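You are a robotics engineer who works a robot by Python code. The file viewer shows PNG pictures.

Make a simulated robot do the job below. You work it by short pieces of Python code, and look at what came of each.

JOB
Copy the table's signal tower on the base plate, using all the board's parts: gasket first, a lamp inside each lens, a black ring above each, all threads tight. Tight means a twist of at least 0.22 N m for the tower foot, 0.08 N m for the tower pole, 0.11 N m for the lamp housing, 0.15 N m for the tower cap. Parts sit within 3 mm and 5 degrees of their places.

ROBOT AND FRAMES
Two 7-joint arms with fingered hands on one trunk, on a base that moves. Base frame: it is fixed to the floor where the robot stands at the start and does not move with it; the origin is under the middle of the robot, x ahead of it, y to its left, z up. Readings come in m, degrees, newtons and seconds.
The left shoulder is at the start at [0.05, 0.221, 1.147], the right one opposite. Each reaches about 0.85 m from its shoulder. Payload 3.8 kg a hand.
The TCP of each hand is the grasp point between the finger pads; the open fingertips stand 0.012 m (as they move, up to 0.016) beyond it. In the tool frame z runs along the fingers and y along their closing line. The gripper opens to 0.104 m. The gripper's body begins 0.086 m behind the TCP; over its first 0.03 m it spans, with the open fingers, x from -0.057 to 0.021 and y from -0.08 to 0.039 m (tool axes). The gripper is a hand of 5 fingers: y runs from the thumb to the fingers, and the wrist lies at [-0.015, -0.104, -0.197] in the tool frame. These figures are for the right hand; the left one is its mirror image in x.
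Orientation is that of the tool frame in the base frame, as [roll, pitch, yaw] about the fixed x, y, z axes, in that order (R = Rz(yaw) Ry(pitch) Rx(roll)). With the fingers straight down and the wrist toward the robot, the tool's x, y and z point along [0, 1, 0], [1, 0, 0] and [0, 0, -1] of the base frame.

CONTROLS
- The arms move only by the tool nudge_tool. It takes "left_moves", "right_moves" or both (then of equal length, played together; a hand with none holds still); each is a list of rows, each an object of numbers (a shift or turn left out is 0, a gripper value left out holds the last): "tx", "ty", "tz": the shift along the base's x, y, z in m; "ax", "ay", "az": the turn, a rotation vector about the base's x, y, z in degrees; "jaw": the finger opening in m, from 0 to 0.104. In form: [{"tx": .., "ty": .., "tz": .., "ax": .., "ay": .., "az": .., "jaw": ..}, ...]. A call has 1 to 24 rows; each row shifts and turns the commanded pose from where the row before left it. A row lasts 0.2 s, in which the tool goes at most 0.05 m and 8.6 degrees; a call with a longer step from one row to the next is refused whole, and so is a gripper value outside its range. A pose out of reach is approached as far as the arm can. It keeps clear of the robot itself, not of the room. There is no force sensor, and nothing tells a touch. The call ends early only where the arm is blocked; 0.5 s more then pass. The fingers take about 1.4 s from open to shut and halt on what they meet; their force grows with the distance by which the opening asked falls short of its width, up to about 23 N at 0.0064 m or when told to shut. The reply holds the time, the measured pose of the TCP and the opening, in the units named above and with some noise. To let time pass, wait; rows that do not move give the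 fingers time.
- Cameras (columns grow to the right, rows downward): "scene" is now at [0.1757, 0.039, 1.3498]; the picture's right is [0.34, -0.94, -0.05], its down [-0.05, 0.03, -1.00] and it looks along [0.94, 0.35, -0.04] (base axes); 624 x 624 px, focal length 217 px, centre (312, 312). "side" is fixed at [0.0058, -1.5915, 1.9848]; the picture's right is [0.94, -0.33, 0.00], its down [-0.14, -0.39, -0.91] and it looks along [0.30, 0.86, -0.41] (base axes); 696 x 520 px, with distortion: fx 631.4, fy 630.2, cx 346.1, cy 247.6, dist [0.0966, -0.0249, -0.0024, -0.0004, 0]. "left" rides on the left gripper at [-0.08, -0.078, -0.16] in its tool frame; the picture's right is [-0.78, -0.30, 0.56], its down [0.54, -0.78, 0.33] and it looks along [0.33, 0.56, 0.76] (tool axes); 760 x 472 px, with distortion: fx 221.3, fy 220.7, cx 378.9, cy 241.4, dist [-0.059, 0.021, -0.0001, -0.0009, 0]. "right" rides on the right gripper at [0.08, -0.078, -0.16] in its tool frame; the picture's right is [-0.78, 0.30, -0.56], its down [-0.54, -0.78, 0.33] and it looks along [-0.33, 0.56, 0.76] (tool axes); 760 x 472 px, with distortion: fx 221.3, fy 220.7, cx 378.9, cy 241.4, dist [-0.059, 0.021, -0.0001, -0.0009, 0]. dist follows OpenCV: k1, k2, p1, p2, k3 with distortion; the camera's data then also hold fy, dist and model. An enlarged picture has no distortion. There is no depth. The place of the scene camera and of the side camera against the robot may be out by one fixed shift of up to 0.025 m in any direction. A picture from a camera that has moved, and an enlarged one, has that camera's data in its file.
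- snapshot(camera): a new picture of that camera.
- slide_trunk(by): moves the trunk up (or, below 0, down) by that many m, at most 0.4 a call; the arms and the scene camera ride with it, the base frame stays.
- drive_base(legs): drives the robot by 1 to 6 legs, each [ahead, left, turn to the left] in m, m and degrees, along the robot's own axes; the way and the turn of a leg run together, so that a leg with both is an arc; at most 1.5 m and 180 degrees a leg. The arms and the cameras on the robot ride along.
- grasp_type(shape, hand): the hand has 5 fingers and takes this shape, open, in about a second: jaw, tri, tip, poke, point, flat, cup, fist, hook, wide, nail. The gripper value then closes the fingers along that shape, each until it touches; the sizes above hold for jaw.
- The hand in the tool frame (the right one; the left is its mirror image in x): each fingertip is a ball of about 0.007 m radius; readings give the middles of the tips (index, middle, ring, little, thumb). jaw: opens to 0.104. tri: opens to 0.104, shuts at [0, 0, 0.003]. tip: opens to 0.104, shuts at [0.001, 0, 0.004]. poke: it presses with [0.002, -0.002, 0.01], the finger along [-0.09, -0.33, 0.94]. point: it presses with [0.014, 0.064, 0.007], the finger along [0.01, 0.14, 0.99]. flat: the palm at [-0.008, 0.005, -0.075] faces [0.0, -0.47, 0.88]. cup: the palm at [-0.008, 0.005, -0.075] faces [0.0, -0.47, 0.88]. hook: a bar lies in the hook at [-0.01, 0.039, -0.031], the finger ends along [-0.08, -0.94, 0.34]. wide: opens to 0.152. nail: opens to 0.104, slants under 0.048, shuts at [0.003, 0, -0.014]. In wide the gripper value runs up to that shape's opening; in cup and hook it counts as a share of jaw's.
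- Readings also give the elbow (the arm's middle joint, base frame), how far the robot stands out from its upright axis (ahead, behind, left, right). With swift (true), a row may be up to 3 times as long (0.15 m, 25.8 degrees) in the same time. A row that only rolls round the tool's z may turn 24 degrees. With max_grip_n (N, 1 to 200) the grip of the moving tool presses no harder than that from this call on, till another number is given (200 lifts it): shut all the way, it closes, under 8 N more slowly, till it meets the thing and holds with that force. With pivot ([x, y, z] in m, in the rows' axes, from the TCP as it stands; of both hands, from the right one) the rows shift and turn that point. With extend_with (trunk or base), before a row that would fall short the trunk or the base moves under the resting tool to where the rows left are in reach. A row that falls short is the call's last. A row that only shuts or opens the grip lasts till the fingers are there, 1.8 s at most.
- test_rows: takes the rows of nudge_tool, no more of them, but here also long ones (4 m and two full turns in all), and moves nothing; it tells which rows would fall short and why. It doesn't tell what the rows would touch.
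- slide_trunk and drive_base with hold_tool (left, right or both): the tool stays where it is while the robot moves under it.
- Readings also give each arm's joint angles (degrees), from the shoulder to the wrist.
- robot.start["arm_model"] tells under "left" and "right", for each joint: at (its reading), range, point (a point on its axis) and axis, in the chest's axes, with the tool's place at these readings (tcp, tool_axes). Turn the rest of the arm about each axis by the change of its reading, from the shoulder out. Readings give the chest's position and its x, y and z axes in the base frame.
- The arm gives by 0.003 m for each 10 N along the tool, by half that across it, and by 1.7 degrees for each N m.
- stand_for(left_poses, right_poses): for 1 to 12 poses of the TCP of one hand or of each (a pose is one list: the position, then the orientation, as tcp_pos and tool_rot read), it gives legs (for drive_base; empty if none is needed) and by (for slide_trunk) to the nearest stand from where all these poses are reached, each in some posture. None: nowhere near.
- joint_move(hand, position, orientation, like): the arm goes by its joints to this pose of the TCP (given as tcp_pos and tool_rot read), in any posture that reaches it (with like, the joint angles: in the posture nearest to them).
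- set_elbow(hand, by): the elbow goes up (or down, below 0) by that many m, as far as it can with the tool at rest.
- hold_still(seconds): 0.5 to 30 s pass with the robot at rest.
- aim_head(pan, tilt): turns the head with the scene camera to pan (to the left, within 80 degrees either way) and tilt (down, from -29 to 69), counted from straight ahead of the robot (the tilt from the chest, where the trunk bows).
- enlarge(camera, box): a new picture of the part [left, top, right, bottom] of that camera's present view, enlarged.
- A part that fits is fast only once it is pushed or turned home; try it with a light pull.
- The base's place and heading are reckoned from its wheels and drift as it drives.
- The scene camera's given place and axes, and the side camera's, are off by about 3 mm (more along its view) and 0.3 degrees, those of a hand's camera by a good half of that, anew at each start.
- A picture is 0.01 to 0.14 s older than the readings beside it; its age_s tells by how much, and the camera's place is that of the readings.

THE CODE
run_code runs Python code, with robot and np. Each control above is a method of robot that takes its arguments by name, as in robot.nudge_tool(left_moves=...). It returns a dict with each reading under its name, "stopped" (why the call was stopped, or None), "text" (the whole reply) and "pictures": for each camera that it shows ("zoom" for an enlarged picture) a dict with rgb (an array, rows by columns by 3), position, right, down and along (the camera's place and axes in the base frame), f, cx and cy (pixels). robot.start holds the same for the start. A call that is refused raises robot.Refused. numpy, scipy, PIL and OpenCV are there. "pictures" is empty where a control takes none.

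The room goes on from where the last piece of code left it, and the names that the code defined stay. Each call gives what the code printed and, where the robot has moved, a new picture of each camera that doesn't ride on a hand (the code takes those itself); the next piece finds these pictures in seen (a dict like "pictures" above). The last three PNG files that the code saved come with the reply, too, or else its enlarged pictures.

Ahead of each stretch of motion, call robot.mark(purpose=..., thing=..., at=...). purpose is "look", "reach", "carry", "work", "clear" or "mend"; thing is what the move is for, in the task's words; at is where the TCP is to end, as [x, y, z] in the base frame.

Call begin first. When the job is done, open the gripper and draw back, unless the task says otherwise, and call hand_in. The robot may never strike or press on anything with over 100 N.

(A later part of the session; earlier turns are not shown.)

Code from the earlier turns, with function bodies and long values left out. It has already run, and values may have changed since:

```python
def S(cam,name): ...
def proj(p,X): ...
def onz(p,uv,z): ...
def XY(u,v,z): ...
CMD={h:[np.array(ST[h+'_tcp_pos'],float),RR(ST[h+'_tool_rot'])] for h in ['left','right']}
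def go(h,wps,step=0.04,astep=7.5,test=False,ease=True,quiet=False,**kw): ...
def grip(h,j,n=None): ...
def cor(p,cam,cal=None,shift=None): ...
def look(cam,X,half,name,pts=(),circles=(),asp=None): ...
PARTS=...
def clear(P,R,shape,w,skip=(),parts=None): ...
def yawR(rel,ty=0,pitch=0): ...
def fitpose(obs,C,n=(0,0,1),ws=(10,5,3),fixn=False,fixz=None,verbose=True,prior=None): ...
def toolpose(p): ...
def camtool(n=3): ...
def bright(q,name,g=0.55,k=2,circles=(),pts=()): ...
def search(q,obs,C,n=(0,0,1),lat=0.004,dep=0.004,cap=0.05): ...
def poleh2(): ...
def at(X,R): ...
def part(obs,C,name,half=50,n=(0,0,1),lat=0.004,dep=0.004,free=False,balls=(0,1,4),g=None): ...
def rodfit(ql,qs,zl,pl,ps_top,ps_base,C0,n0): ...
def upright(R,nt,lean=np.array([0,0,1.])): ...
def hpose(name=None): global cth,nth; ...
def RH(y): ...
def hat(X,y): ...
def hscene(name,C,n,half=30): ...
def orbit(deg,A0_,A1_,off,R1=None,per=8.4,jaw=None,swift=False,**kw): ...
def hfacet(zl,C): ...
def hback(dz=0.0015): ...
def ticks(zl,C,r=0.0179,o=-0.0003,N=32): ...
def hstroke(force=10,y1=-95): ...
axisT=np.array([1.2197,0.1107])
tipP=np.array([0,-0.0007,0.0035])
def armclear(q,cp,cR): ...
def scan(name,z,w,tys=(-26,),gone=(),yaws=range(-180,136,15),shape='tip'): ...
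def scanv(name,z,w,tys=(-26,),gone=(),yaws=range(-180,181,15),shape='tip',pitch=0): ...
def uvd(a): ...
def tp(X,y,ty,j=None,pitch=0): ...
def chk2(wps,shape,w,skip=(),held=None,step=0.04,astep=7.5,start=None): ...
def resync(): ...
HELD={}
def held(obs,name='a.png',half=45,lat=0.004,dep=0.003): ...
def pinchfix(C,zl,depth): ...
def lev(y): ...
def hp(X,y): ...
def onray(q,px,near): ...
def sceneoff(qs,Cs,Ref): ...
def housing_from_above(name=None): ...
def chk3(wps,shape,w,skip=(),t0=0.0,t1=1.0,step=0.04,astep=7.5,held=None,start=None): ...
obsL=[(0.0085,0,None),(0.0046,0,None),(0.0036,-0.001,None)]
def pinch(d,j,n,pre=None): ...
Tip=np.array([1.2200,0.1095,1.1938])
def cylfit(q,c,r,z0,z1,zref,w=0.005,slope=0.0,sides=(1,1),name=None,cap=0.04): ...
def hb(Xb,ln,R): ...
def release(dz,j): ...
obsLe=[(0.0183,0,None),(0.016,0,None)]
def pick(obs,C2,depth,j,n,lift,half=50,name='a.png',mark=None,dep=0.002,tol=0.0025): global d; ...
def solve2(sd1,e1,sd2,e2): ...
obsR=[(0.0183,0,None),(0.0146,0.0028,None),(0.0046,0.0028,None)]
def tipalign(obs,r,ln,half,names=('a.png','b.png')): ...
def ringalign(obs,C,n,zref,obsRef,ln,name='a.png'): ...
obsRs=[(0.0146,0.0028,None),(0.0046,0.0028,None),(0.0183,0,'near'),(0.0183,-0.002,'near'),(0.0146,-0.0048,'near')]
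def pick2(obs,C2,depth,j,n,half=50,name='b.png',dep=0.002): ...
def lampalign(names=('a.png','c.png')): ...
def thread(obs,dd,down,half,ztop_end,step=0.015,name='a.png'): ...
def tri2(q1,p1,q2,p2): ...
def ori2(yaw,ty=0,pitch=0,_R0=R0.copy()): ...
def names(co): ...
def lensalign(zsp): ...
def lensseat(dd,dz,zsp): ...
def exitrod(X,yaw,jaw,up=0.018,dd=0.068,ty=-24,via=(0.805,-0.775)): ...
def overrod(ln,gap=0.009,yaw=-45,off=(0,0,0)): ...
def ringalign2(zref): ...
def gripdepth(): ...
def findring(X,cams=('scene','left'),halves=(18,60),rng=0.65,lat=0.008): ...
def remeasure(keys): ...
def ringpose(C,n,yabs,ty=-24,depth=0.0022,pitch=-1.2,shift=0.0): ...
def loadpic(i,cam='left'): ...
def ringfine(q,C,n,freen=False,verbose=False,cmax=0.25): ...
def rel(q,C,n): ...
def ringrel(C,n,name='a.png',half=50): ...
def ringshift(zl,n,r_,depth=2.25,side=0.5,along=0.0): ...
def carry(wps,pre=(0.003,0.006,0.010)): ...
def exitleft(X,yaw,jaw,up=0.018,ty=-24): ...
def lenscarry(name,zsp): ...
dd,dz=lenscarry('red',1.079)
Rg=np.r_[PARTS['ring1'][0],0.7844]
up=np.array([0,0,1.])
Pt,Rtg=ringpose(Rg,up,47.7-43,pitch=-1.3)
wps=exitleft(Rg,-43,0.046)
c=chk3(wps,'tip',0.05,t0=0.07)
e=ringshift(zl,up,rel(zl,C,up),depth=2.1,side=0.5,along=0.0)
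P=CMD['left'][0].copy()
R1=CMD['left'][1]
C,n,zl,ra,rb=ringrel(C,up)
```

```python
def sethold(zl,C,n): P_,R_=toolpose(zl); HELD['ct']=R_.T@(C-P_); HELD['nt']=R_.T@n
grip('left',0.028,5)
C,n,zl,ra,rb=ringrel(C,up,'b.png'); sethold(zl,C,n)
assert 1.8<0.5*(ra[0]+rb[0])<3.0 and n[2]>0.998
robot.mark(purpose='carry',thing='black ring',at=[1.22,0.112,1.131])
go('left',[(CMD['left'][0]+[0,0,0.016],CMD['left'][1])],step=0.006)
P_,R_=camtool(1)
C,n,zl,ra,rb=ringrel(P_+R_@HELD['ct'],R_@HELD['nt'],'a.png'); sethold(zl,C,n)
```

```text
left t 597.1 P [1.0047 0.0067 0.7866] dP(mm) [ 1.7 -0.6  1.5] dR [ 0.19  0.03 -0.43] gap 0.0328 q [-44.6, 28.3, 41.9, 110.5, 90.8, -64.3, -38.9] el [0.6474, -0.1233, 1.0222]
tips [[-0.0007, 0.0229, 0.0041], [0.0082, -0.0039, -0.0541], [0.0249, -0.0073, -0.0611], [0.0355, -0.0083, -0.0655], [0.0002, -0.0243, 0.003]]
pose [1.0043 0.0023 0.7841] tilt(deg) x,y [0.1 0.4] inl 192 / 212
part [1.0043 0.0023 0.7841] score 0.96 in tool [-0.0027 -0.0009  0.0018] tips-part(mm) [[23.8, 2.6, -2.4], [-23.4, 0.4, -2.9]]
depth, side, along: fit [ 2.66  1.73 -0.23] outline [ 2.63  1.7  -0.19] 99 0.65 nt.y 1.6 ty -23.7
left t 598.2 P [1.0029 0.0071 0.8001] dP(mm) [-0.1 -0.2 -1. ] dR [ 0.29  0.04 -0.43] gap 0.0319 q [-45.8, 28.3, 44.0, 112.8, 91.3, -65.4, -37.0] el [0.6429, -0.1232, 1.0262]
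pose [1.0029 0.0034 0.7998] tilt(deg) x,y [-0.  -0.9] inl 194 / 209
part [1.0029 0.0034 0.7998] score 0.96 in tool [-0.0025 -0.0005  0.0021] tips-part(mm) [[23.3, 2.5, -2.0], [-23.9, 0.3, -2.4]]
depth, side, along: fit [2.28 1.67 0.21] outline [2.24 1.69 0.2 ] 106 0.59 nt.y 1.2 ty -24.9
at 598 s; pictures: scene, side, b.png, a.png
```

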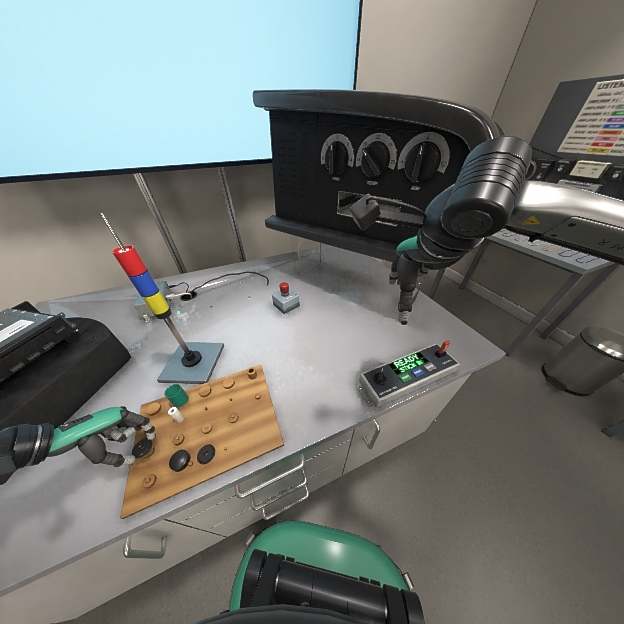

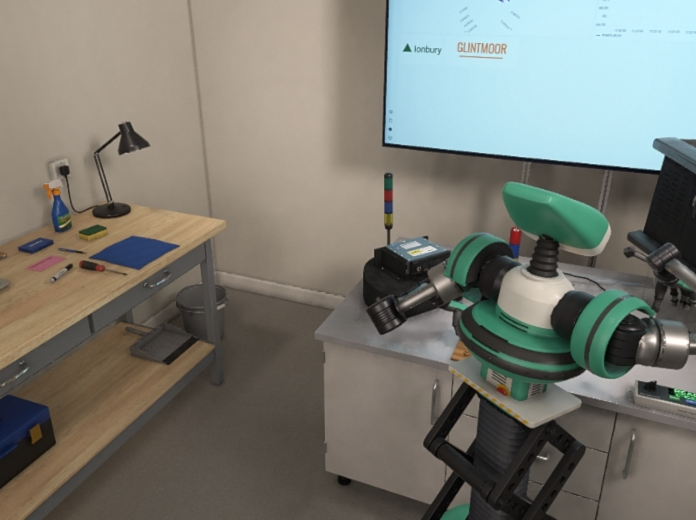

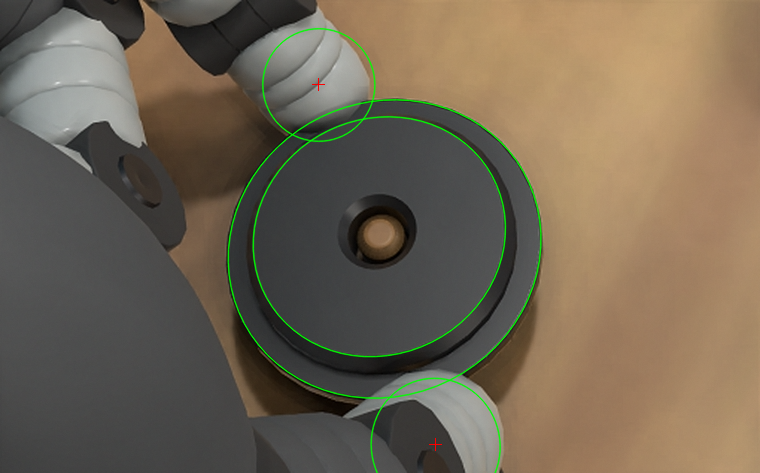

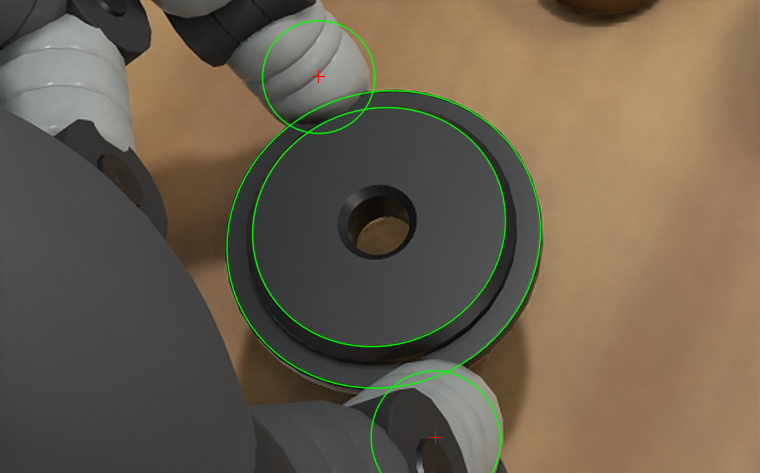

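```python
PARTS['riser1']=(PARTS.pop('ring1')[0],0.012,0.772,0.785)
def sceneaxis(ztop):
    q=cor(look('scene',np.r_[axisT,ztop-0.02],28,None),'scene')
    oh,sd2,sl,sc=cylfit(q,Tip,0.0183,ztop-0.035,ztop-0.012,ztop); return oh,sd2,sc
def ringalign2(zref):
    C,n,zl=held(obsR,'a.png',half=50)
    z2=cor(look('left',np.r_[Tip[:2],0.5*(zref+C[2])+0.01],80,None),'left')
    C_2,s_=search(z2,obsR,C,n=n,lat=0.004,dep=0.002); C_2,_=fitpose([(z2,r_,o_,a_) for r_,o_,a_ in obsR],C_2,n,ws=(3,2),fixn=True,verbose=False)
    A,sa=search(z2,obsLe,np.r_[axisT,zref],lat=0.005,dep=0.0); eL=np.r_[(A-(C_2-0.005*n))[:2],0]
    bright(z2,'c.png',k=1,g=0.9,circles=[(C_2,0.0183,n),(A,0.0183)])
    v=A-np.array(z2['position']); sd1=np.array([v[1],-v[0],0]); sd1/=np.linalg.norm(sd1)
    o2,sd2,sc=sceneaxis(zref)
    qs=cor(look('scene',Tip+[0,0,0.006],26,None),'scene')
    Cs,s2=search(qs,obsRs,C,n=n,lat=0.004,dep=0.0); e2=o2-(Cs-0.005*n-Tip)@sd2
    bright(qs,'b.png',k=1,g=0.8,circles=[(Cs+o*n,r,n) for r,o,a in obsRs[:3]],pts=[Tip+o2*sd2+[0,0,z] for z in(-0.02,-0.01,0.018)])
    dd=solve2(sd1,eL@sd1,sd2,e2); print('left alone',eL*1000,round(s_,2),round(sa,2),'both',dd*1000,round(sc,2),round(s2,2),'gap',(C[2]-0.005-1.194)*1000)
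    return 0.6*dd+0.4*eL
resync()
wps=overrod(0.005,gap=0.011,off=(-0.0008,0.0015,0))
c=chk3(wps,'tip',0.0366,held=(HELD['ct'],HELD['nt'],0.0183,0.005),t0=0.1); print(c); assert c[0][0]>10
go('left',wps)
dd=ringalign2(1.127); print(gripdepth())
```

```text
[(13.1, 'held-trod', -1, 0.89), (18.8, 'trod', 0, 0.86), (23.8, 'riser1', 7, 0.1), (25.0, 'held-riser1', -1, 0.1), (31.7, 'L2', 2, 0.1), (37.1, 'held-riser2', -1, 0.1)]
left t 601.7 P [1.2169 0.114  1.2109] dP(mm) [-2.6 -0.2  0.2] dR [-0.08 -0.14 -0.58] gap 0.0319 q [-37.2, 99.6, 65.7, 73.9, 123.4, -82.5, -7.7] el [0.8418, 0.0639, 1.2481]
pose [1.2174 0.1087 1.2101] tilt(deg) x,y [-0.1  0. ] inl 184 / 204
part [1.2174 0.1087 1.2101] score 0.92 in tool [-0.0024 -0.0005  0.0019] tips-part(mm) [[23.5, 1.4, -2.1], [-23.8, 1.0, -2.7]]
axis in tool 25.0 1.3
left alone [0.7593 1.2868 0.    ] 0.93 0.68 both [0.9651 1.3015 0.    ] 0.85 0.88 gap 11.115869222768637
(2.46, 1.48)
at 602 s; pictures: scene, side, a.png, c.png, b.png
```

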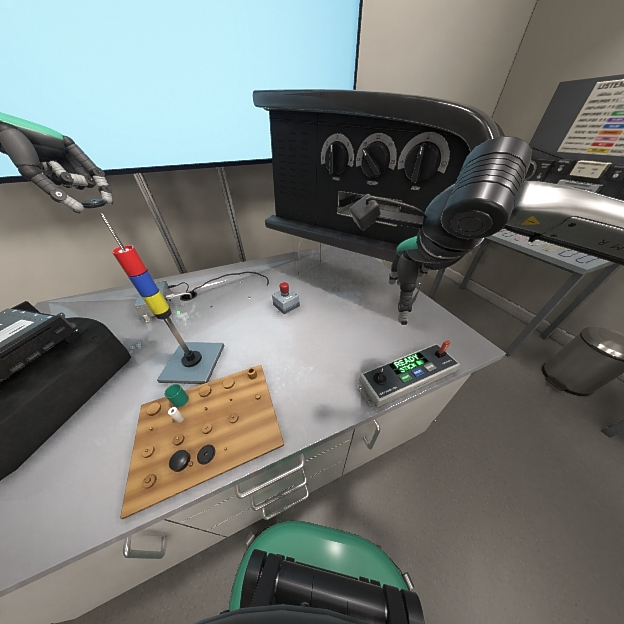

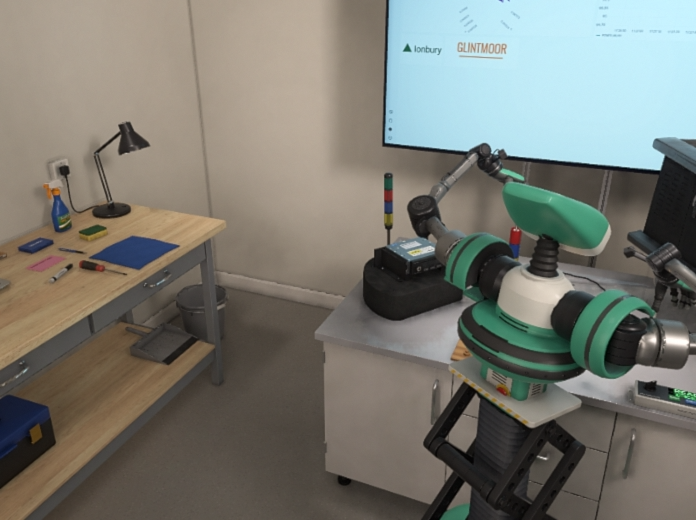

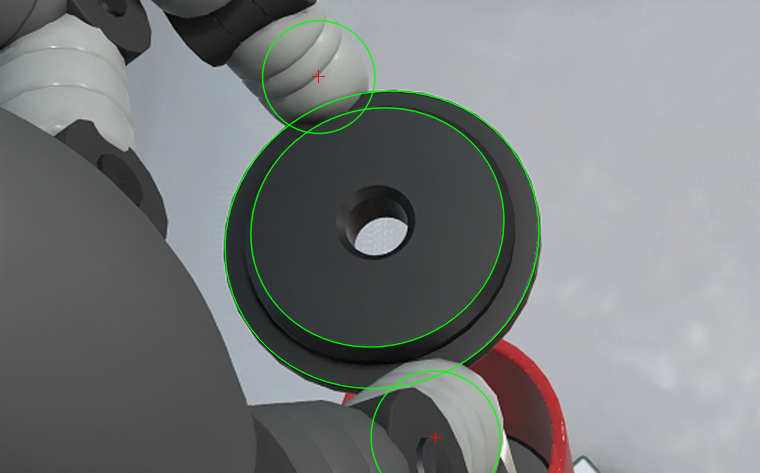

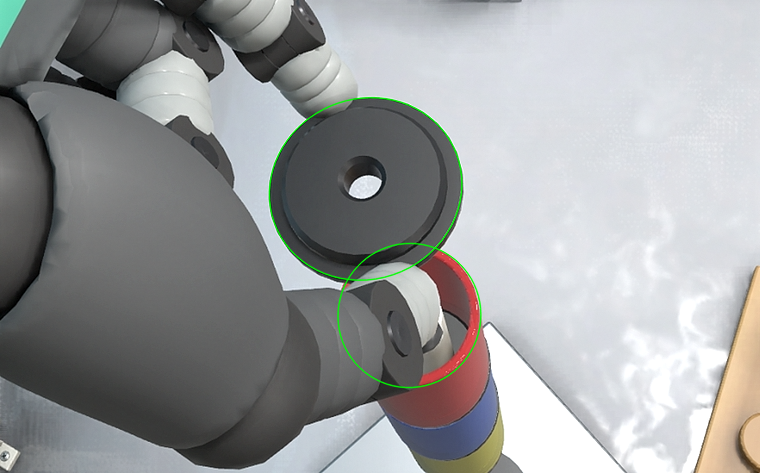

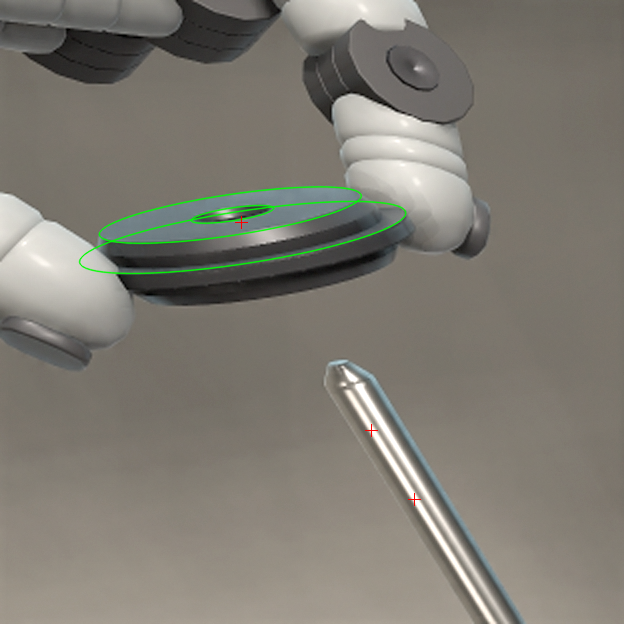

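```python
dd=np.array([0.0013,0.0013,0])
C,n,zl=thread(obsR,dd,0.027,50,1.1265+0.002+0.003)
qs=cor(look('scene',np.r_[axisT,1.125],24,None),'scene'); bright(qs,'b.png',k=1,g=0.8)
for nm in ['L2']: scan(nm,0.806,0.030,tys=(-24,),yaws=range(-120,31,10))
```

```text
left t 603.0 P [1.2204 0.1151 1.1832] dP(mm) [-0.4 -0.4 -0.5] dR [ 0.12 -0.23 -0.44] gap 0.0319 q [-38.8, 97.9, 63.9, 75.6, 123.6, -79.4, -9.3] el [0.8361, 0.0623, 1.2402]
pose [1.2208 0.1108 1.1844] tilt(deg) x,y [-0.   0.3] inl 192 / 211
part [1.2208 0.1108 1.1844] score 0.95 in tool [-0.0027 -0.0006  0.002 ] tips-part(mm) [[23.5, 1.8, -2.1], [-23.5, 0.4, -2.0]]
axis in tool 24.9 1.5
slip mm 0.4 turn 0.2
left t 604.4 P [1.2207 0.1161 1.132 ] dP(mm) [-0.1  0.6  1.2] dR [ 0.12 -0.23 -0.44] gap 0.0314 q [-41.2, 94.1, 60.2, 80.1, 123.5, -73.4, -11.9] el [0.8189, 0.064, 1.2218]
pose [1.2209 0.1114 1.1319] tilt(deg) x,y [0.1 0.9] inl 182 / 194
part [1.2209 0.1114 1.1319] score 0.9 in tool [-0.0029 -0.001   0.0017] tips-part(mm) [[23.4, 1.3, -2.5], [-23.1, 0.4, -2.4]]
axis in tool 24.2 1.6
L2 [(-24, 30, 5.2, 'green', 0.25)]
at 604 s; pictures: scene, side, a.png, b.png
```

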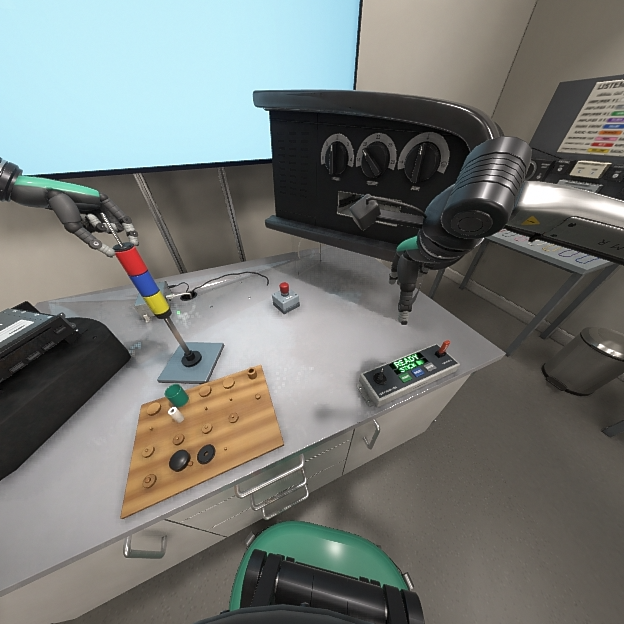

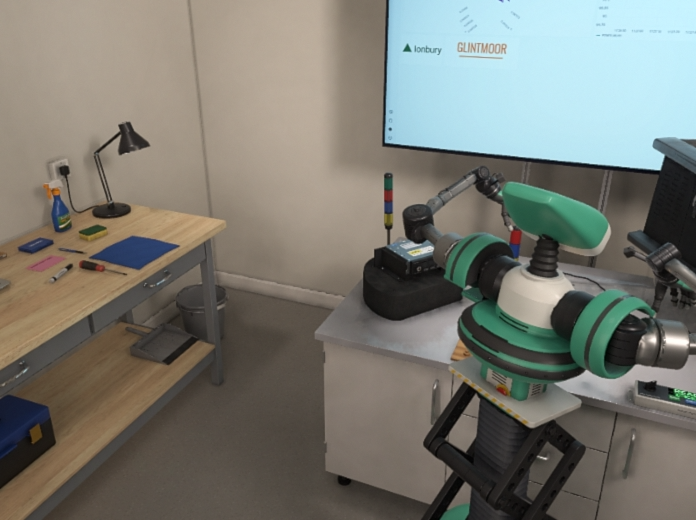

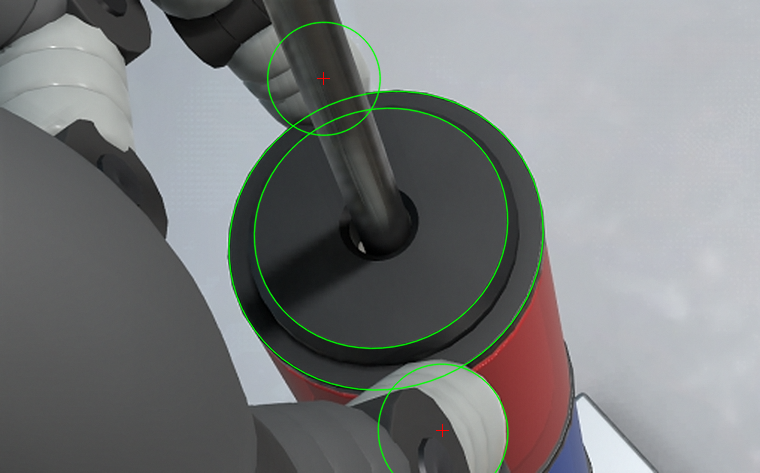

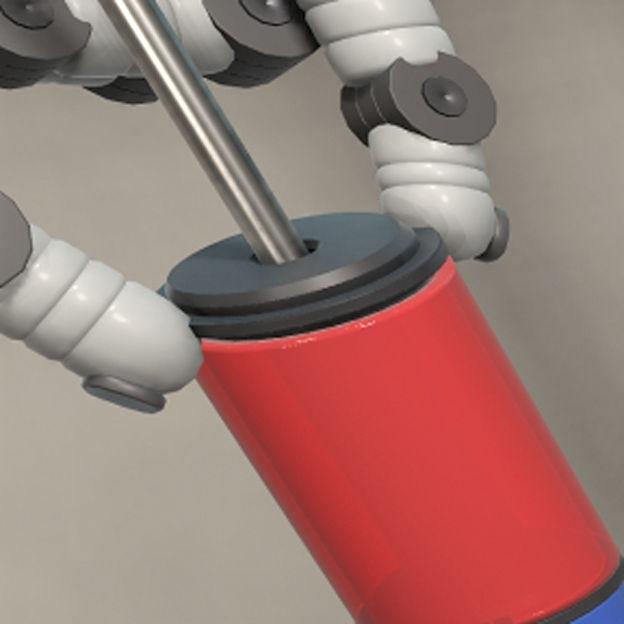

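```python
robot.mark(purpose='clear',thing='black ring',at=(CMD['left'][0]+0.065*uvd(75)+[0,0,0.004]).round(4).tolist())
grip('left',0.05)
PARTS['stack']=(axisT.copy(),0.0183,0.974,1.1315); ZTOP=1.1315
C,n,ct,zl=part(obsR,np.r_[axisT,1.128],'a.png',half=55,dep=0.003,balls=(0,4),free=True)
qs=cor(look('scene',np.r_[axisT,1.11],28,None),'scene')
remeasure(['green','ringF','L2'])
bright(qs,'b.png',k=1,g=0.8)
L=np.r_[PARTS['L2'][0],0.815]
for ty in (-6,-10,-14,-18,-24):
    print(ty,'rod',clear(*tp(np.r_[axisT,1.174-0.008],-45,ty),'tip',0.017,parts={'trod':(axisT,0.003,0.97,1.194)})[0],[(y,)+clear(*tp(L-[0,0,0.008],y,ty),'tip',0.028,skip=('L2',))[0] for y in range(-120,61,15)])
```

```text
left t 605.8 P [1.2209 0.1162 1.1317] dP(mm) [0.1 0.7 0.9] dR [ 0.12 -0.23 -0.44] gap 0.0488 q [-41.2, 94.0, 60.2, 80.1, 123.4, -73.3, -11.9] el [0.8189, 0.064, 1.2218]
tips [[-0.0002, 0.0322, 0.0034], [0.0082, -0.0044, -0.0477], [0.0253, -0.0069, -0.056], [0.0358, -0.0095, -0.0624], [-0.0013, -0.033, 0.0034]]
pose [1.2201 0.1107 1.1302] tilt(deg) x,y [ 0.3 -0.1] inl 185 / 197
part [1.2201 0.1107 1.1302] score 0.92 in tool [-0.003  -0.0019  0.0033] tips-part(mm) [[34.0, 3.8, -0.4], [-31.1, 0.3, -1.6]]
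green [ 0.1 -0.1  0. ] 0.97
ringF [ 0.5 -0.1  0. ] 0.94
L2 [0.  0.1 0. ] 0.89
-6 rod (0.1, 'trod', 19) [(-120, 12.1, 'green', 9), (-105, 13.2, 'green', 13), (-90, 12.4, 'green', 14), (-75, 9.9, 'green', 14), (-60, 7.9, 'green', 20), (-45, 5.2, 'green', 2), (-30, -2.1, 'green', 2), (-15, -7.1, 'green', 2), (0, -7.8, 'green', 2), (15, -5.3, 'green', 2), (30, 1.1, 'green', 2), (45, 8.9, 'green', 2), (60, 17.0, 'green', 2)]
-10 rod (1.9, 'trod', 19) [(-120, 10.7, 'green', 9), (-105, 10.9, 'green', 13), (-90, 9.7, 'green', 14), (-75, 7.6, 'green', 14), (-60, 5.9, 'green', 20), (-45, 4.0, 'green', 20), (-30, -3.2, 'green', 2), (-15, -7.6, 'green', 2), (0, -7.9, 'green', 2), (15, -4.7, 'green', 2), (30, 2.1, 'green', 2), (45, 10.0, 'green', 2), (60, 18.1, 'green', 2)]
-14 rod (3.8, 'trod', 19) [(-120, 9.3, 'green', 9), (-105, 8.5, 'green', 13), (-90, 6.9, 'green', 14), (-75, 5.1, 'green', 14), (-60, 3.9, 'green', 20), (-45, 2.5, 'green', 20), (-30, -4.2, 'green', 2), (-15, -8.0, 'green', 2), (0, -8.0, 'green', 2), (15, -4.0, 'green', 2), (30, 3.1, 'green', 2), (45, 11.1, 'green', 2), (60, 18.1, 'green', 0)]
-18 rod (5.1, 'trod', 7) [(-120, 6.8, 'green', 13), (-105, 6.0, 'green', 13), (-90, 4.1, 'green', 14), (-75, 2.5, 'green', 14), (-60, 1.9, 'green', 20), (-45, 1.1, 'green', 20), (-30, -5.2, 'green', 2), (-15, -8.5, 'green', 2), (0, -8.1, 'green', 2), (15, -3.4, 'green', 2), (30, 4.1, 'green', 2), (45, 12.2, 'green', 0), (60, 18.1, 'green', 0)]
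-24 rod (5.1, 'trod', 7) [(-120, -0.1, 'stack', 23), (-105, 1.9, 'green', 13), (-90, -0.1, 'green', 14), (-75, -1.7, 'green', 14), (-60, -1.7, 'green', 14), (-45, -1.7, 'green', 14), (-30, -6.7, 'green', 2), (-15, -9.3, 'green', 2), (0, -8.2, 'green', 2), (15, -2.3, 'green', 2), (30, 5.5, 'green', 2), (45, 12.2, 'green', 0), (60, 18.0, 'green', 0)]
at 606 s; pictures: scene, side, a.png, b.png
```

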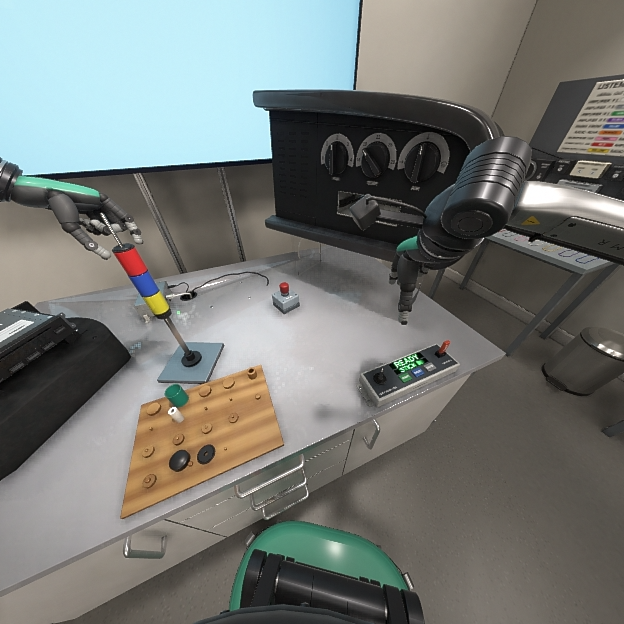

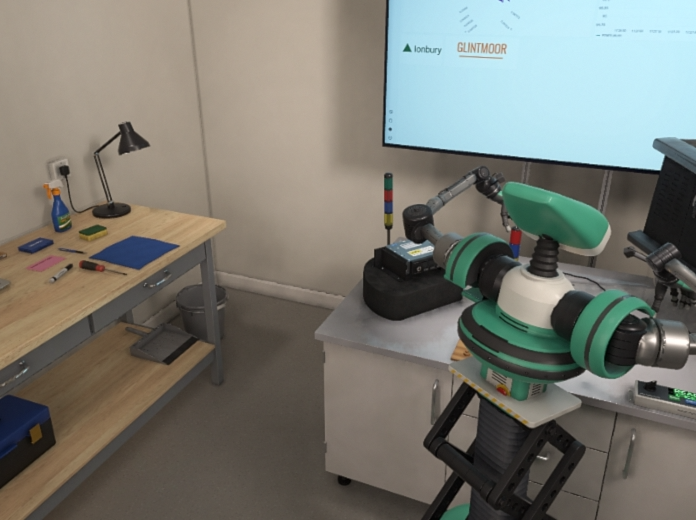

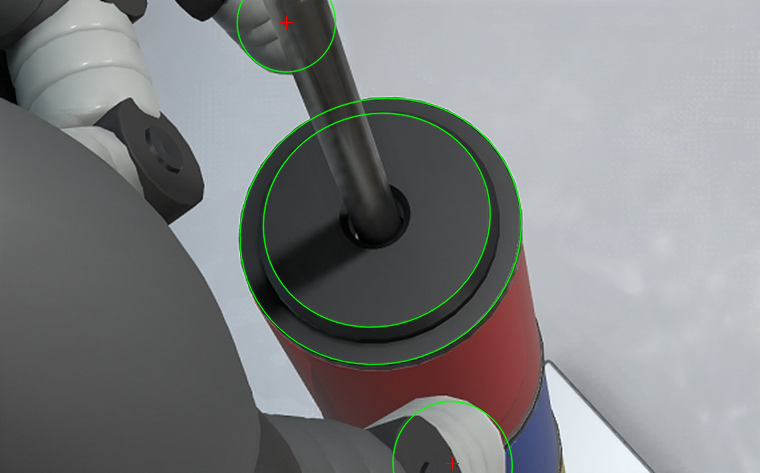

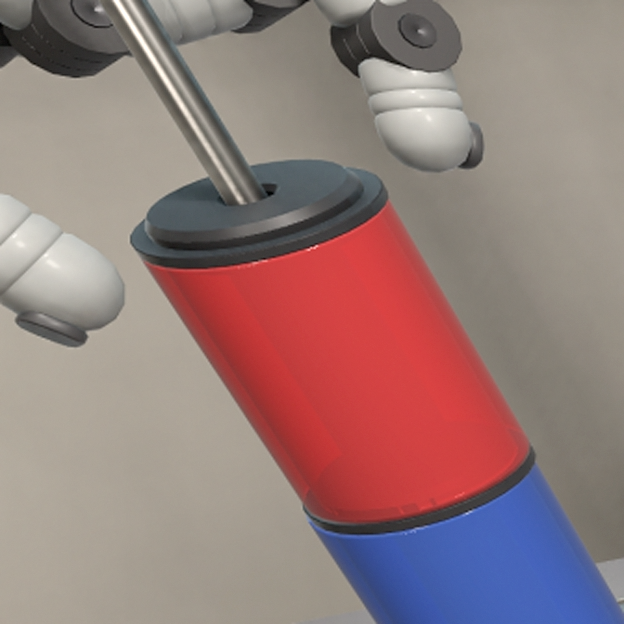

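```python
PARTS['trod']=(axisT.copy(),0.003,0.97,1.194)
for y in (-90,-85,-80,-75): print(y,clear(*tp(L-[0,0,0.007],y,-14),'tip',0.028,skip=('L2',)))
wps=exitleft(L,-82,0.028,ty=-14); wps[1]=(wps[1][0]+[-0.002,0.008,0.003],wps[1][1]); wps[2]=(wps[2][0]+[-0.015,-0.01,0],yawR(-58,-19),0.028)
c=chk3(wps,'tip',0.05,t0=0.07); print(c); assert c[0][0]>5
HELD['ct']=tipP+0.007*(yawR(-45,-14).T@up); HELD['nt']=yawR(-45,-14).T@up
go('left',wps+[hp(L+[0,0,0.06],-82),hp(XY(0.775,-0.81,1.14),-45),hp(Tip+[0,0,0.052],-45)],test=True,step=0.049,astep=8.5)
robot.mark(purpose='reach',thing='lamp',at=tp(L-[0,0,0.007],-82,-14)[0].round(4).tolist())
go('left',wps)
C,n,ct,zl=part(obsL,L,'a.png',half=40,dep=0.002,balls=(0,4))
C2=onz(zl,proj(zl,C),0.815); d=pinchfix(C,zl,0.007); print(d)
S('left','b.png');
```

```text
-90 [(7.8, 'green', 14), (28.5, 'board', 7), (34.9, 'L3peg', 0)]
-85 [(6.6, 'green', 14), (28.5, 'board', 7), (35.0, 'L3peg', 0)]
-80 [(6.1, 'green', 14), (28.5, 'board', 7), (34.7, 'riser2', 7)]
-75 [(6.1, 'green', 14), (28.5, 'board', 7), (33.2, 'riser2', 7)]
[(6.9, 'stack', 7, 0.07), (15.8, 'trod', 19, 0.07), (22.3, 'L2', 7, 0.88), (31.1, 'green', 14, 0.88), (47.9, 'L3peg', 0, 0.88), (52.8, 'thous', 17, 0.68)]
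20 every row is in reach
left t 608.8 P [1.0802 0.0031 0.8367] dP(mm) [-3.   1.6  0.3] dR [-0.25  0.17 -0.4 ] gap 0.0278 q [-45.1, 68.0, 31.3, 105.6, 110.6, -61.8, -57.0] el [0.7324, 0.024, 1.1227]
part [1.0818 0.0006 0.8152] score 0.95 in tool [0.0056 0.0011 0.0221] tips-part(mm) [[14.4, -12.8, 19.5], [-19.4, 12.6, 20.0]]
[ 0.002  -0.0004 -0.0264]
at 609 s; pictures: scene, side, a.png, b.png
```

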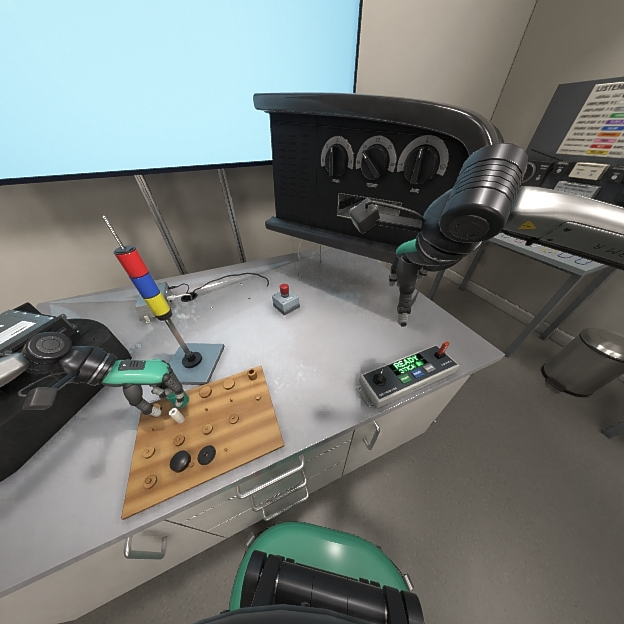

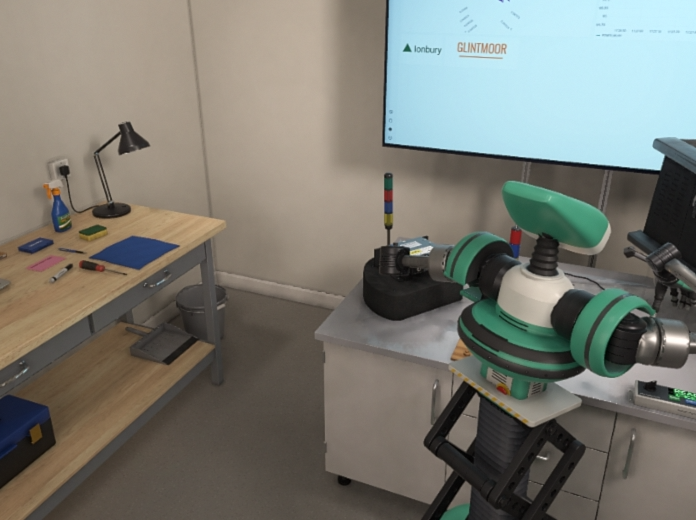

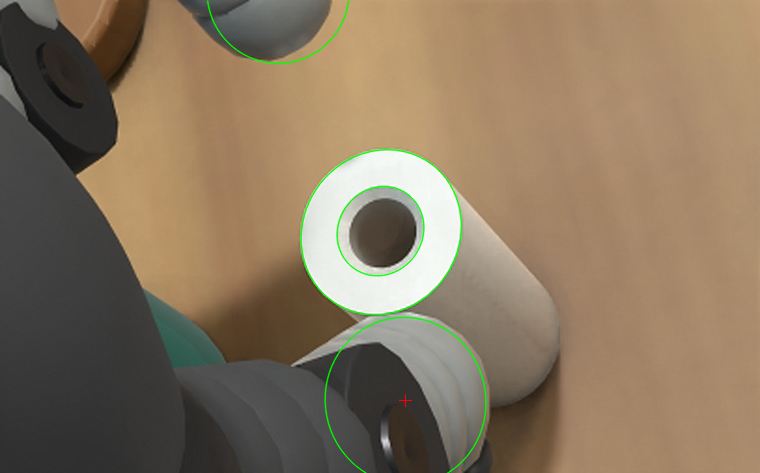

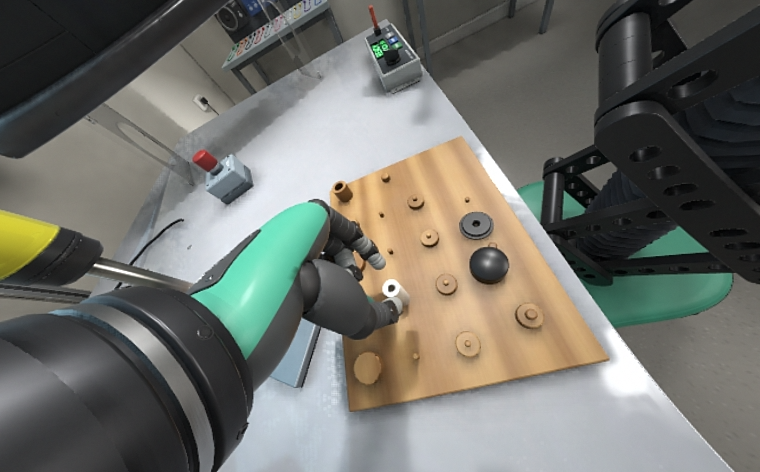

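```python
C,n,zl=pick2(obsL,C2,0.007,0.007,7,half=40)
PARTS['L2peg']=(PARTS.pop('L2')[0],0.003,0.772,0.783)
robot.mark(purpose='carry',thing='lamp',at=[1.22,0.112,1.169])
resync()
wps=overrod(0.043,off=(-0.0005,0.0012,0))
c=chk3(wps,'tip',0.017,held=(HELD['ct'],HELD['nt'],0.0085,0.043),t0=0.1,skip=('L2peg',)); print(c); assert c[0][0]>7
carry(wps)
C,n,zl=held(obsL,None,half=45)
z2=cor(look('left',np.r_[Tip[:2],1.2],60,None),'left')
Cl,s_=search(z2,obsL,C,n=n,lat=0.004,dep=0.002); Cl,_=fitpose([(z2,r,o,a) for r,o,a in obsL],Cl,n,ws=(3,2),fixn=True,verbose=False)
o,sd1,sl,sc=cylfit(z2,Tip,0.003,1.138,1.175,1.193)
A,sa=search(z2,obsR,np.r_[axisT,1.1295],lat=0.005,dep=0.0)
o2,_,sl2,sc2=cylfit(z2,Cl,0.0085,Cl[2]-0.038,Cl[2]-0.008,Cl[2]-0.043,slope=0.05,sides=(0,1))
e1=o-((Cl-Tip)@sd1+o2); print('left need',round(e1*1000,2),sd1,'scores',round(sc,2),round(sc2,2),'lean',round(sl2,3),round(n@sd1,3),'by ring',((A-(Cl-0.043*n))*1000).round(1),round(sa,2))
bright(z2,'a.png',k=1,g=0.8,circles=[(A,0.0183),(Cl,0.0085,n)])
oa,sd2,sc=sceneaxis(1.127)
qs=cor(look('scene',Tip+[0,0,0.02],26,None),'scene'); bright(qs,'c.png',k=1,g=1.0,pts=[Tip+(oa+0.00075)*sd2+[0,0,z] for z in(-0.015,-0.005,0.01)],circles=[(C,0.0085),(C-0.043*n,0.0085)])
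o,sd2,sl,sc=cylfit(qs,Tip,0.003,1.172,1.187,1.193); o2,_,sl3,sc2=cylfit(qs,Tip,0.0085,Cl[2]-0.040,Cl[2]-0.018,Cl[2]-0.043,slope=0.05)
print('scene rod',o*1000,'by lens',oa*1000+0.75,'lamp',o2*1000,'lean',sl3)
dd=solve2(sd1,e1,sd2,oa+0.00075-o2); print(dd*1000)
```

```text
left t 609.7 P [1.0835 0.0025 0.8112] dP(mm) [-1.7  1.4  1.2] dR [-0.16  0.11 -0.4 ] gap 0.0278 q [-42.0, 70.9, 23.1, 102.3, 113.0, -56.9, -60.4] el [0.7425, 0.0309, 1.1247]
part [ 1.0807 -0.0004  0.8132] score 0.92 in tool [-0.0021 -0.0015 -0.0028] tips-part(mm) [[17.3, -13.3, -6.6], [-16.5, 12.1, -6.0]]
fix [-0.001   0.0001 -0.0004]
left t 611.2 P [1.0837 0.002  0.8102] dP(mm) [-0.6  0.9  0.6] dR [-0.16  0.11 -0.4 ] gap 0.014 q [-42.1, 70.7, 23.2, 102.4, 112.9, -57.0, -60.4] el [0.7394, 0.0303, 1.1273]
tips [-0.0012, 0.0104, 0.005] [0.0001, -0.0153, 0.0027]
pose [1.081  0.0001 0.8142] tilt(deg) x,y [-0.1 -0.1] inl 209 / 210
part [1.081  0.0001 0.8142] score 0.91 in tool [-0.0017 -0.0015 -0.0038] tips-part(mm) [[8.8, -8.2, -8.6], [-11.2, 8.0, -6.7]]
mid [-1.1975 -0.0886 -7.6794]
[(8.8, 'held-trod', -1, 0.89), (20.0, 'green', 14, 0.1), (22.7, 'held-green', -1, 0.16), (26.7, 'held-riser2', -1, 0.1), (38.5, 'trod', 7, 0.89), (42.9, 'stack', 17, 0.47)]
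left t 615.2 P [1.2234 0.1122 1.2413] dP(mm) [ 2.4  0.7 -0.4] dR [ 0.05  0.13 -0.56] gap 0.0132 q [-35.9, 103.8, 69.6, 75.0, 114.1, -85.5, -5.6] el [0.8557, 0.0574, 1.2667]
pose [1.2221 0.1079 1.2458] tilt(deg) x,y [0.  0.8] inl 200 / 207
part [1.2221 0.1079 1.2458] score 0.88 in tool [-0.002  -0.0014 -0.0038] tips-part(mm) [[11.8, -1.0, -8.7], [-13.1, -0.8, -7.3]]
axis in tool 13.9 -0.1
left need -2.6 [ 0.4824 -0.8759  0.    ] scores 0.85 0.98 lean -0.012 -0.012 by ring [ -2.3   1.2 -73.6] 0.93
scene rod -0.45000000000002766 by lens 0.6499999999999703 lamp 2.449999999999955 lean -0.003999999999999962
[-0.9435  2.4521  0.    ]
at 615 s; pictures: scene, side, b.png, a.png, c.png
```

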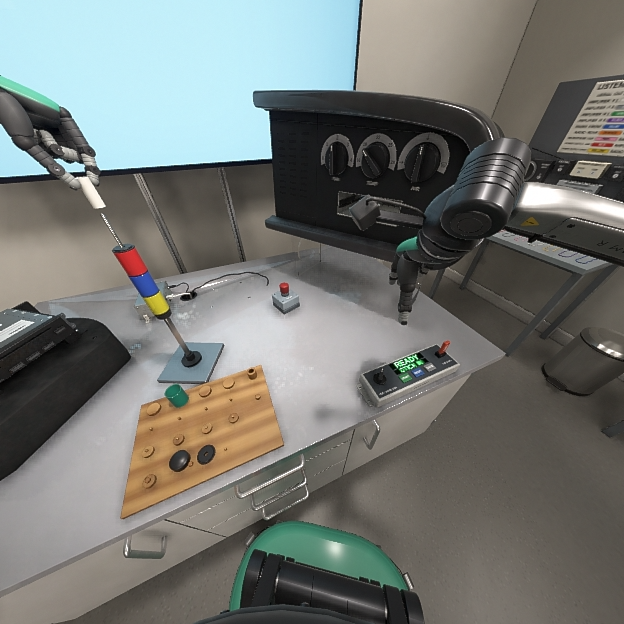

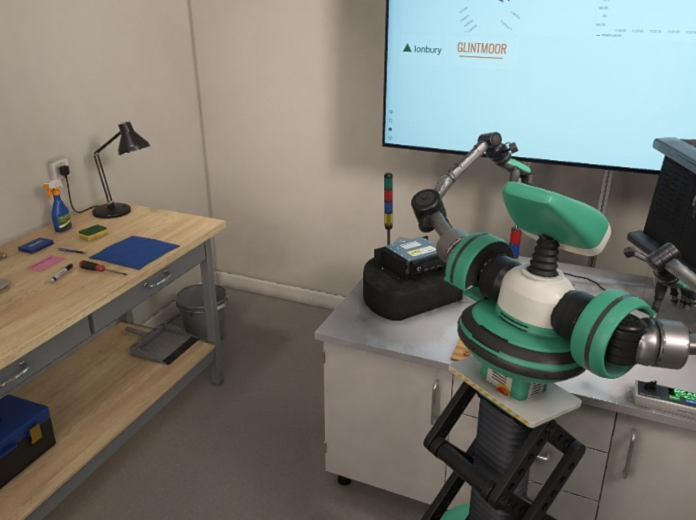

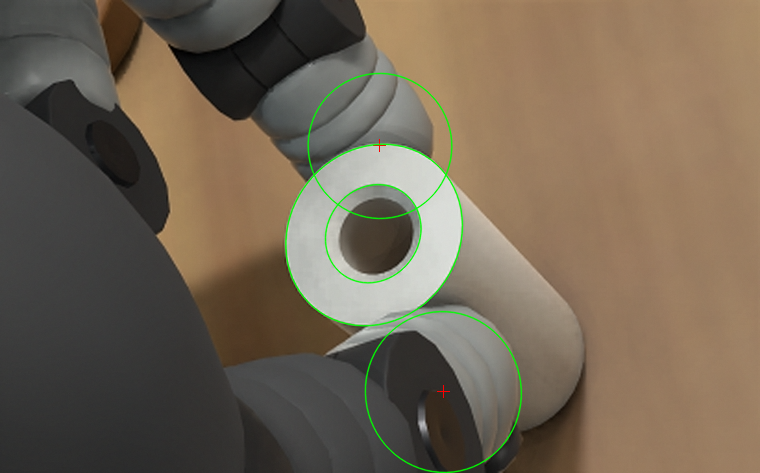

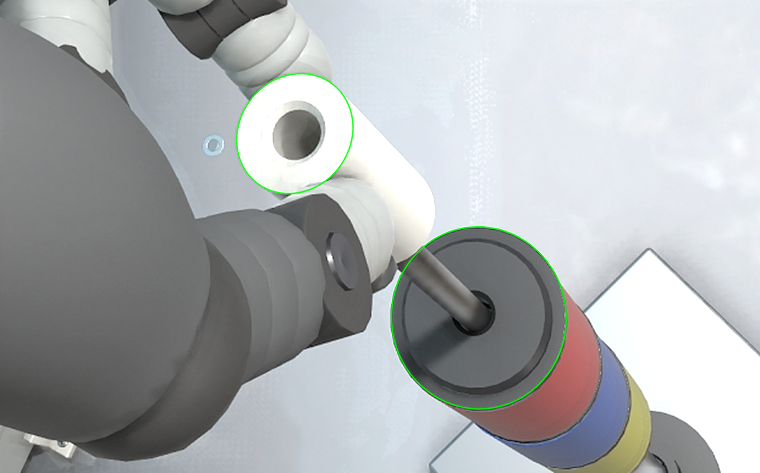

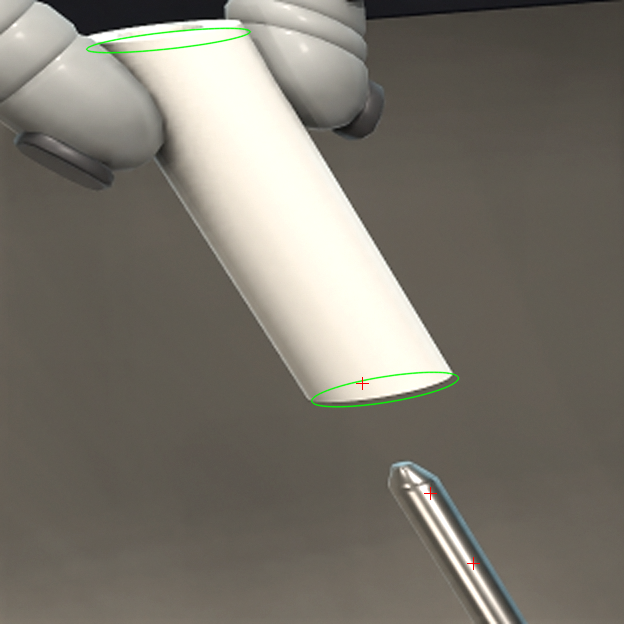

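```python
dd=np.array([-0.0024,0.0015,0])
C,n,zl=thread(obsL,dd,0.028,45,1.1322+0.043+0.001,step=0.012)
qs=cor(look('scene',np.r_[axisT,1.16],30,None),'scene'); bright(qs,'b.png',k=1,g=1.0)
Y=np.r_[PARTS['green'][0],0.821]
for y in range(-60,-20,10): print(y,clear(*tp(Y-[0,0,0.010],y,-24),'tip',0.05,skip=('green',)))
```

```text
left t 616.7 P [1.2207 0.1132 1.2133] dP(mm) [ 2.1  0.2 -0.4] dR [ 0.15  0.14 -0.56] gap 0.0108 q [-36.7, 100.3, 68.0, 78.9, 113.2, -82.7, -6.0] el [0.8411, 0.0624, 1.2523]
pose [1.2213 0.1113 1.2156] tilt(deg) x,y [2.2 1.7] inl 200 / 209
part [1.2213 0.1113 1.2156] score 0.87 in tool [-0.0021 -0.0007 -0.0033] tips-part(mm) [[12.4, -0.4, -7.6], [-13.0, -0.5, -6.6]]
axis in tool 12.9 2.1
slip mm 0.8 turn 2.4
left t 618.1 P [1.2195 0.1129 1.1727] dP(mm) [ 0.9 -0.1 -1.6] dR [ 0.15  0.14 -0.56] gap 0.0107 q [-38.1, 96.2, 65.4, 83.8, 112.1, -78.3, -6.5] el [0.831, 0.0633, 1.2343]
pose [1.2193 0.1116 1.1766] tilt(deg) x,y [1.2 0.1] inl 164 / 200
part [1.2193 0.1116 1.1766] score 0.83 in tool [-0.002  -0.0006 -0.003 ] tips-part(mm) [[12.3, -0.3, -7.2], [-13.1, -0.5, -6.3]]
axis in tool 14.5 1.1
-60 [(31.0, 'bdisc', 7), (31.2, 'ydisc', 0), (31.5, 'board', 7)]
-50 [(31.5, 'board', 7), (33.9, 'bdisc', 7), (34.3, 'ydisc', 0)]
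-40 [(31.5, 'board', 7), (33.2, 'L2peg', 7), (37.4, 'bdisc', 7)]
-30 [(29.5, 'L2peg', 7), (31.5, 'board', 7), (41.4, 'bdisc', 7)]
at 618 s; pictures: scene, side, a.png, b.png
```

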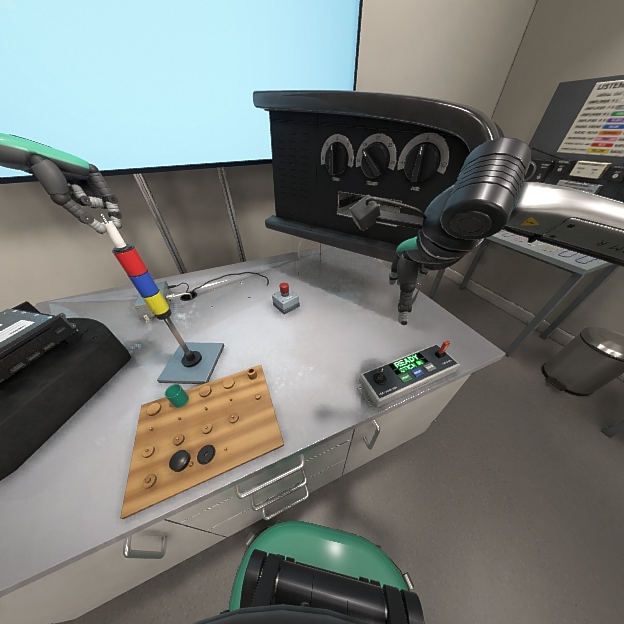

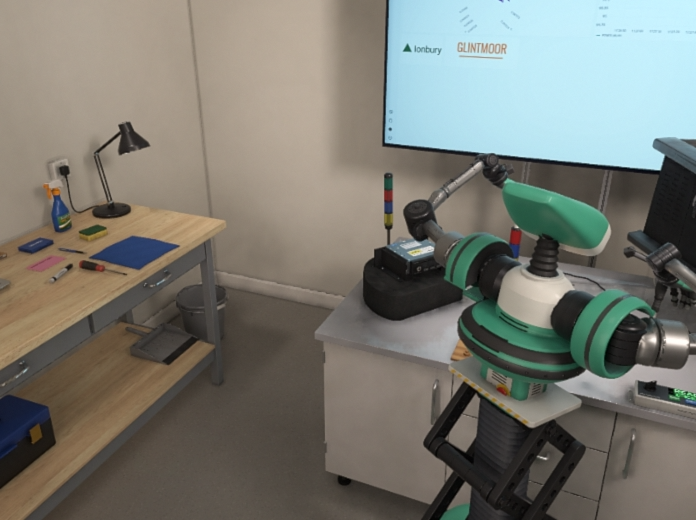

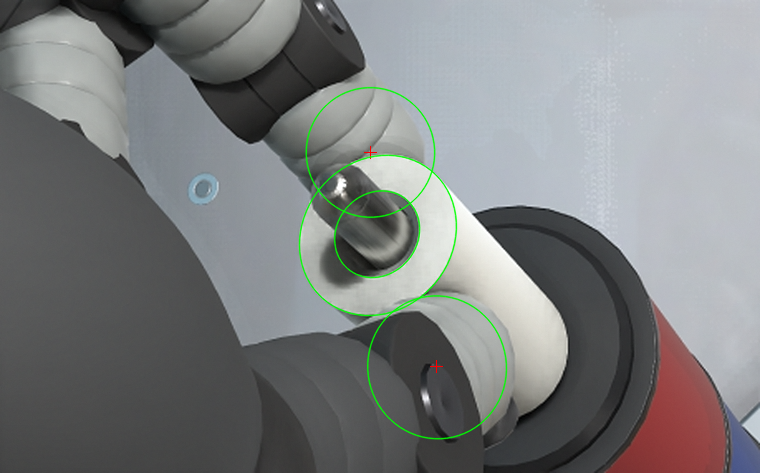

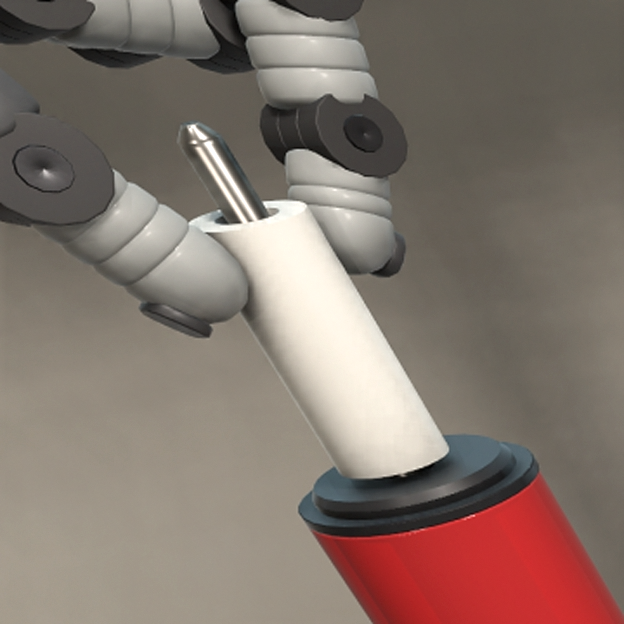

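```python
go('left',[(CMD['left'][0]+[0,0,-0.0026],CMD['left'][1])],step=0.008,quiet=True)
robot.mark(purpose='clear',thing='lamp',at=(CMD['left'][0]+[-0.02,0.03,0.04]).round(4).tolist())
grip('left',0.05)
PARTS['lampT']=(axisT.copy(),0.0085,1.131,1.175)
C,n,ct,zl=part(obsL,np.r_[axisT,1.174],'c.png',half=45,dep=0.003,balls=(0,4))
P=CMD['left'][0].copy(); R1=CMD['left'][1]
wps=[(P+[-0.003,0.012,0.018],R1),(P+[-0.03,0.035,0.045],yawR(-45,-17)),(np.array([1.115,0.095,1.13]),yawR(-45,-22)),tp(Y+[0,0.005,0.08],-45,-24,0.05),tp(Y+[0,0,0.018],-45,-24,0.05)]
c=chk3(wps,'tip',0.05,t0=0.03); print(c)
```

```text
left t 620.8 P [1.22   0.1128 1.1713] dP(mm) [ 1.4 -0.2 -0.4] dR [ 0.15  0.14 -0.56] gap 0.0485 q [-38.2, 96.0, 65.2, 84.0, 112.1, -78.1, -6.6] el [0.8316, 0.0632, 1.2343]
tips [[-0.0001, 0.0319, 0.0045], [0.0083, -0.0043, -0.0468], [0.0249, -0.0075, -0.0545], [0.0361, -0.0086, -0.0618], [-0.0001, -0.033, 0.0033]]
part [1.2186 0.109  1.1748] score 0.83 in tool [-0.0027 -0.0011 -0.0035] tips-part(mm) [[33.0, 1.7, -8.5], [-31.9, -0.4, -7.2]]
[(6.1, 'trod', 19, 0.04), (14.3, 'lampT', 19, 0.04), (15.3, 'green', 7, 0.88), (29.1, 'stack', 0, 0.33), (42.6, 'thous', 17, 0.76), (53.4, 'tpole', 17, 0.88)]
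at 621 s; pictures: scene, side, c.png
```

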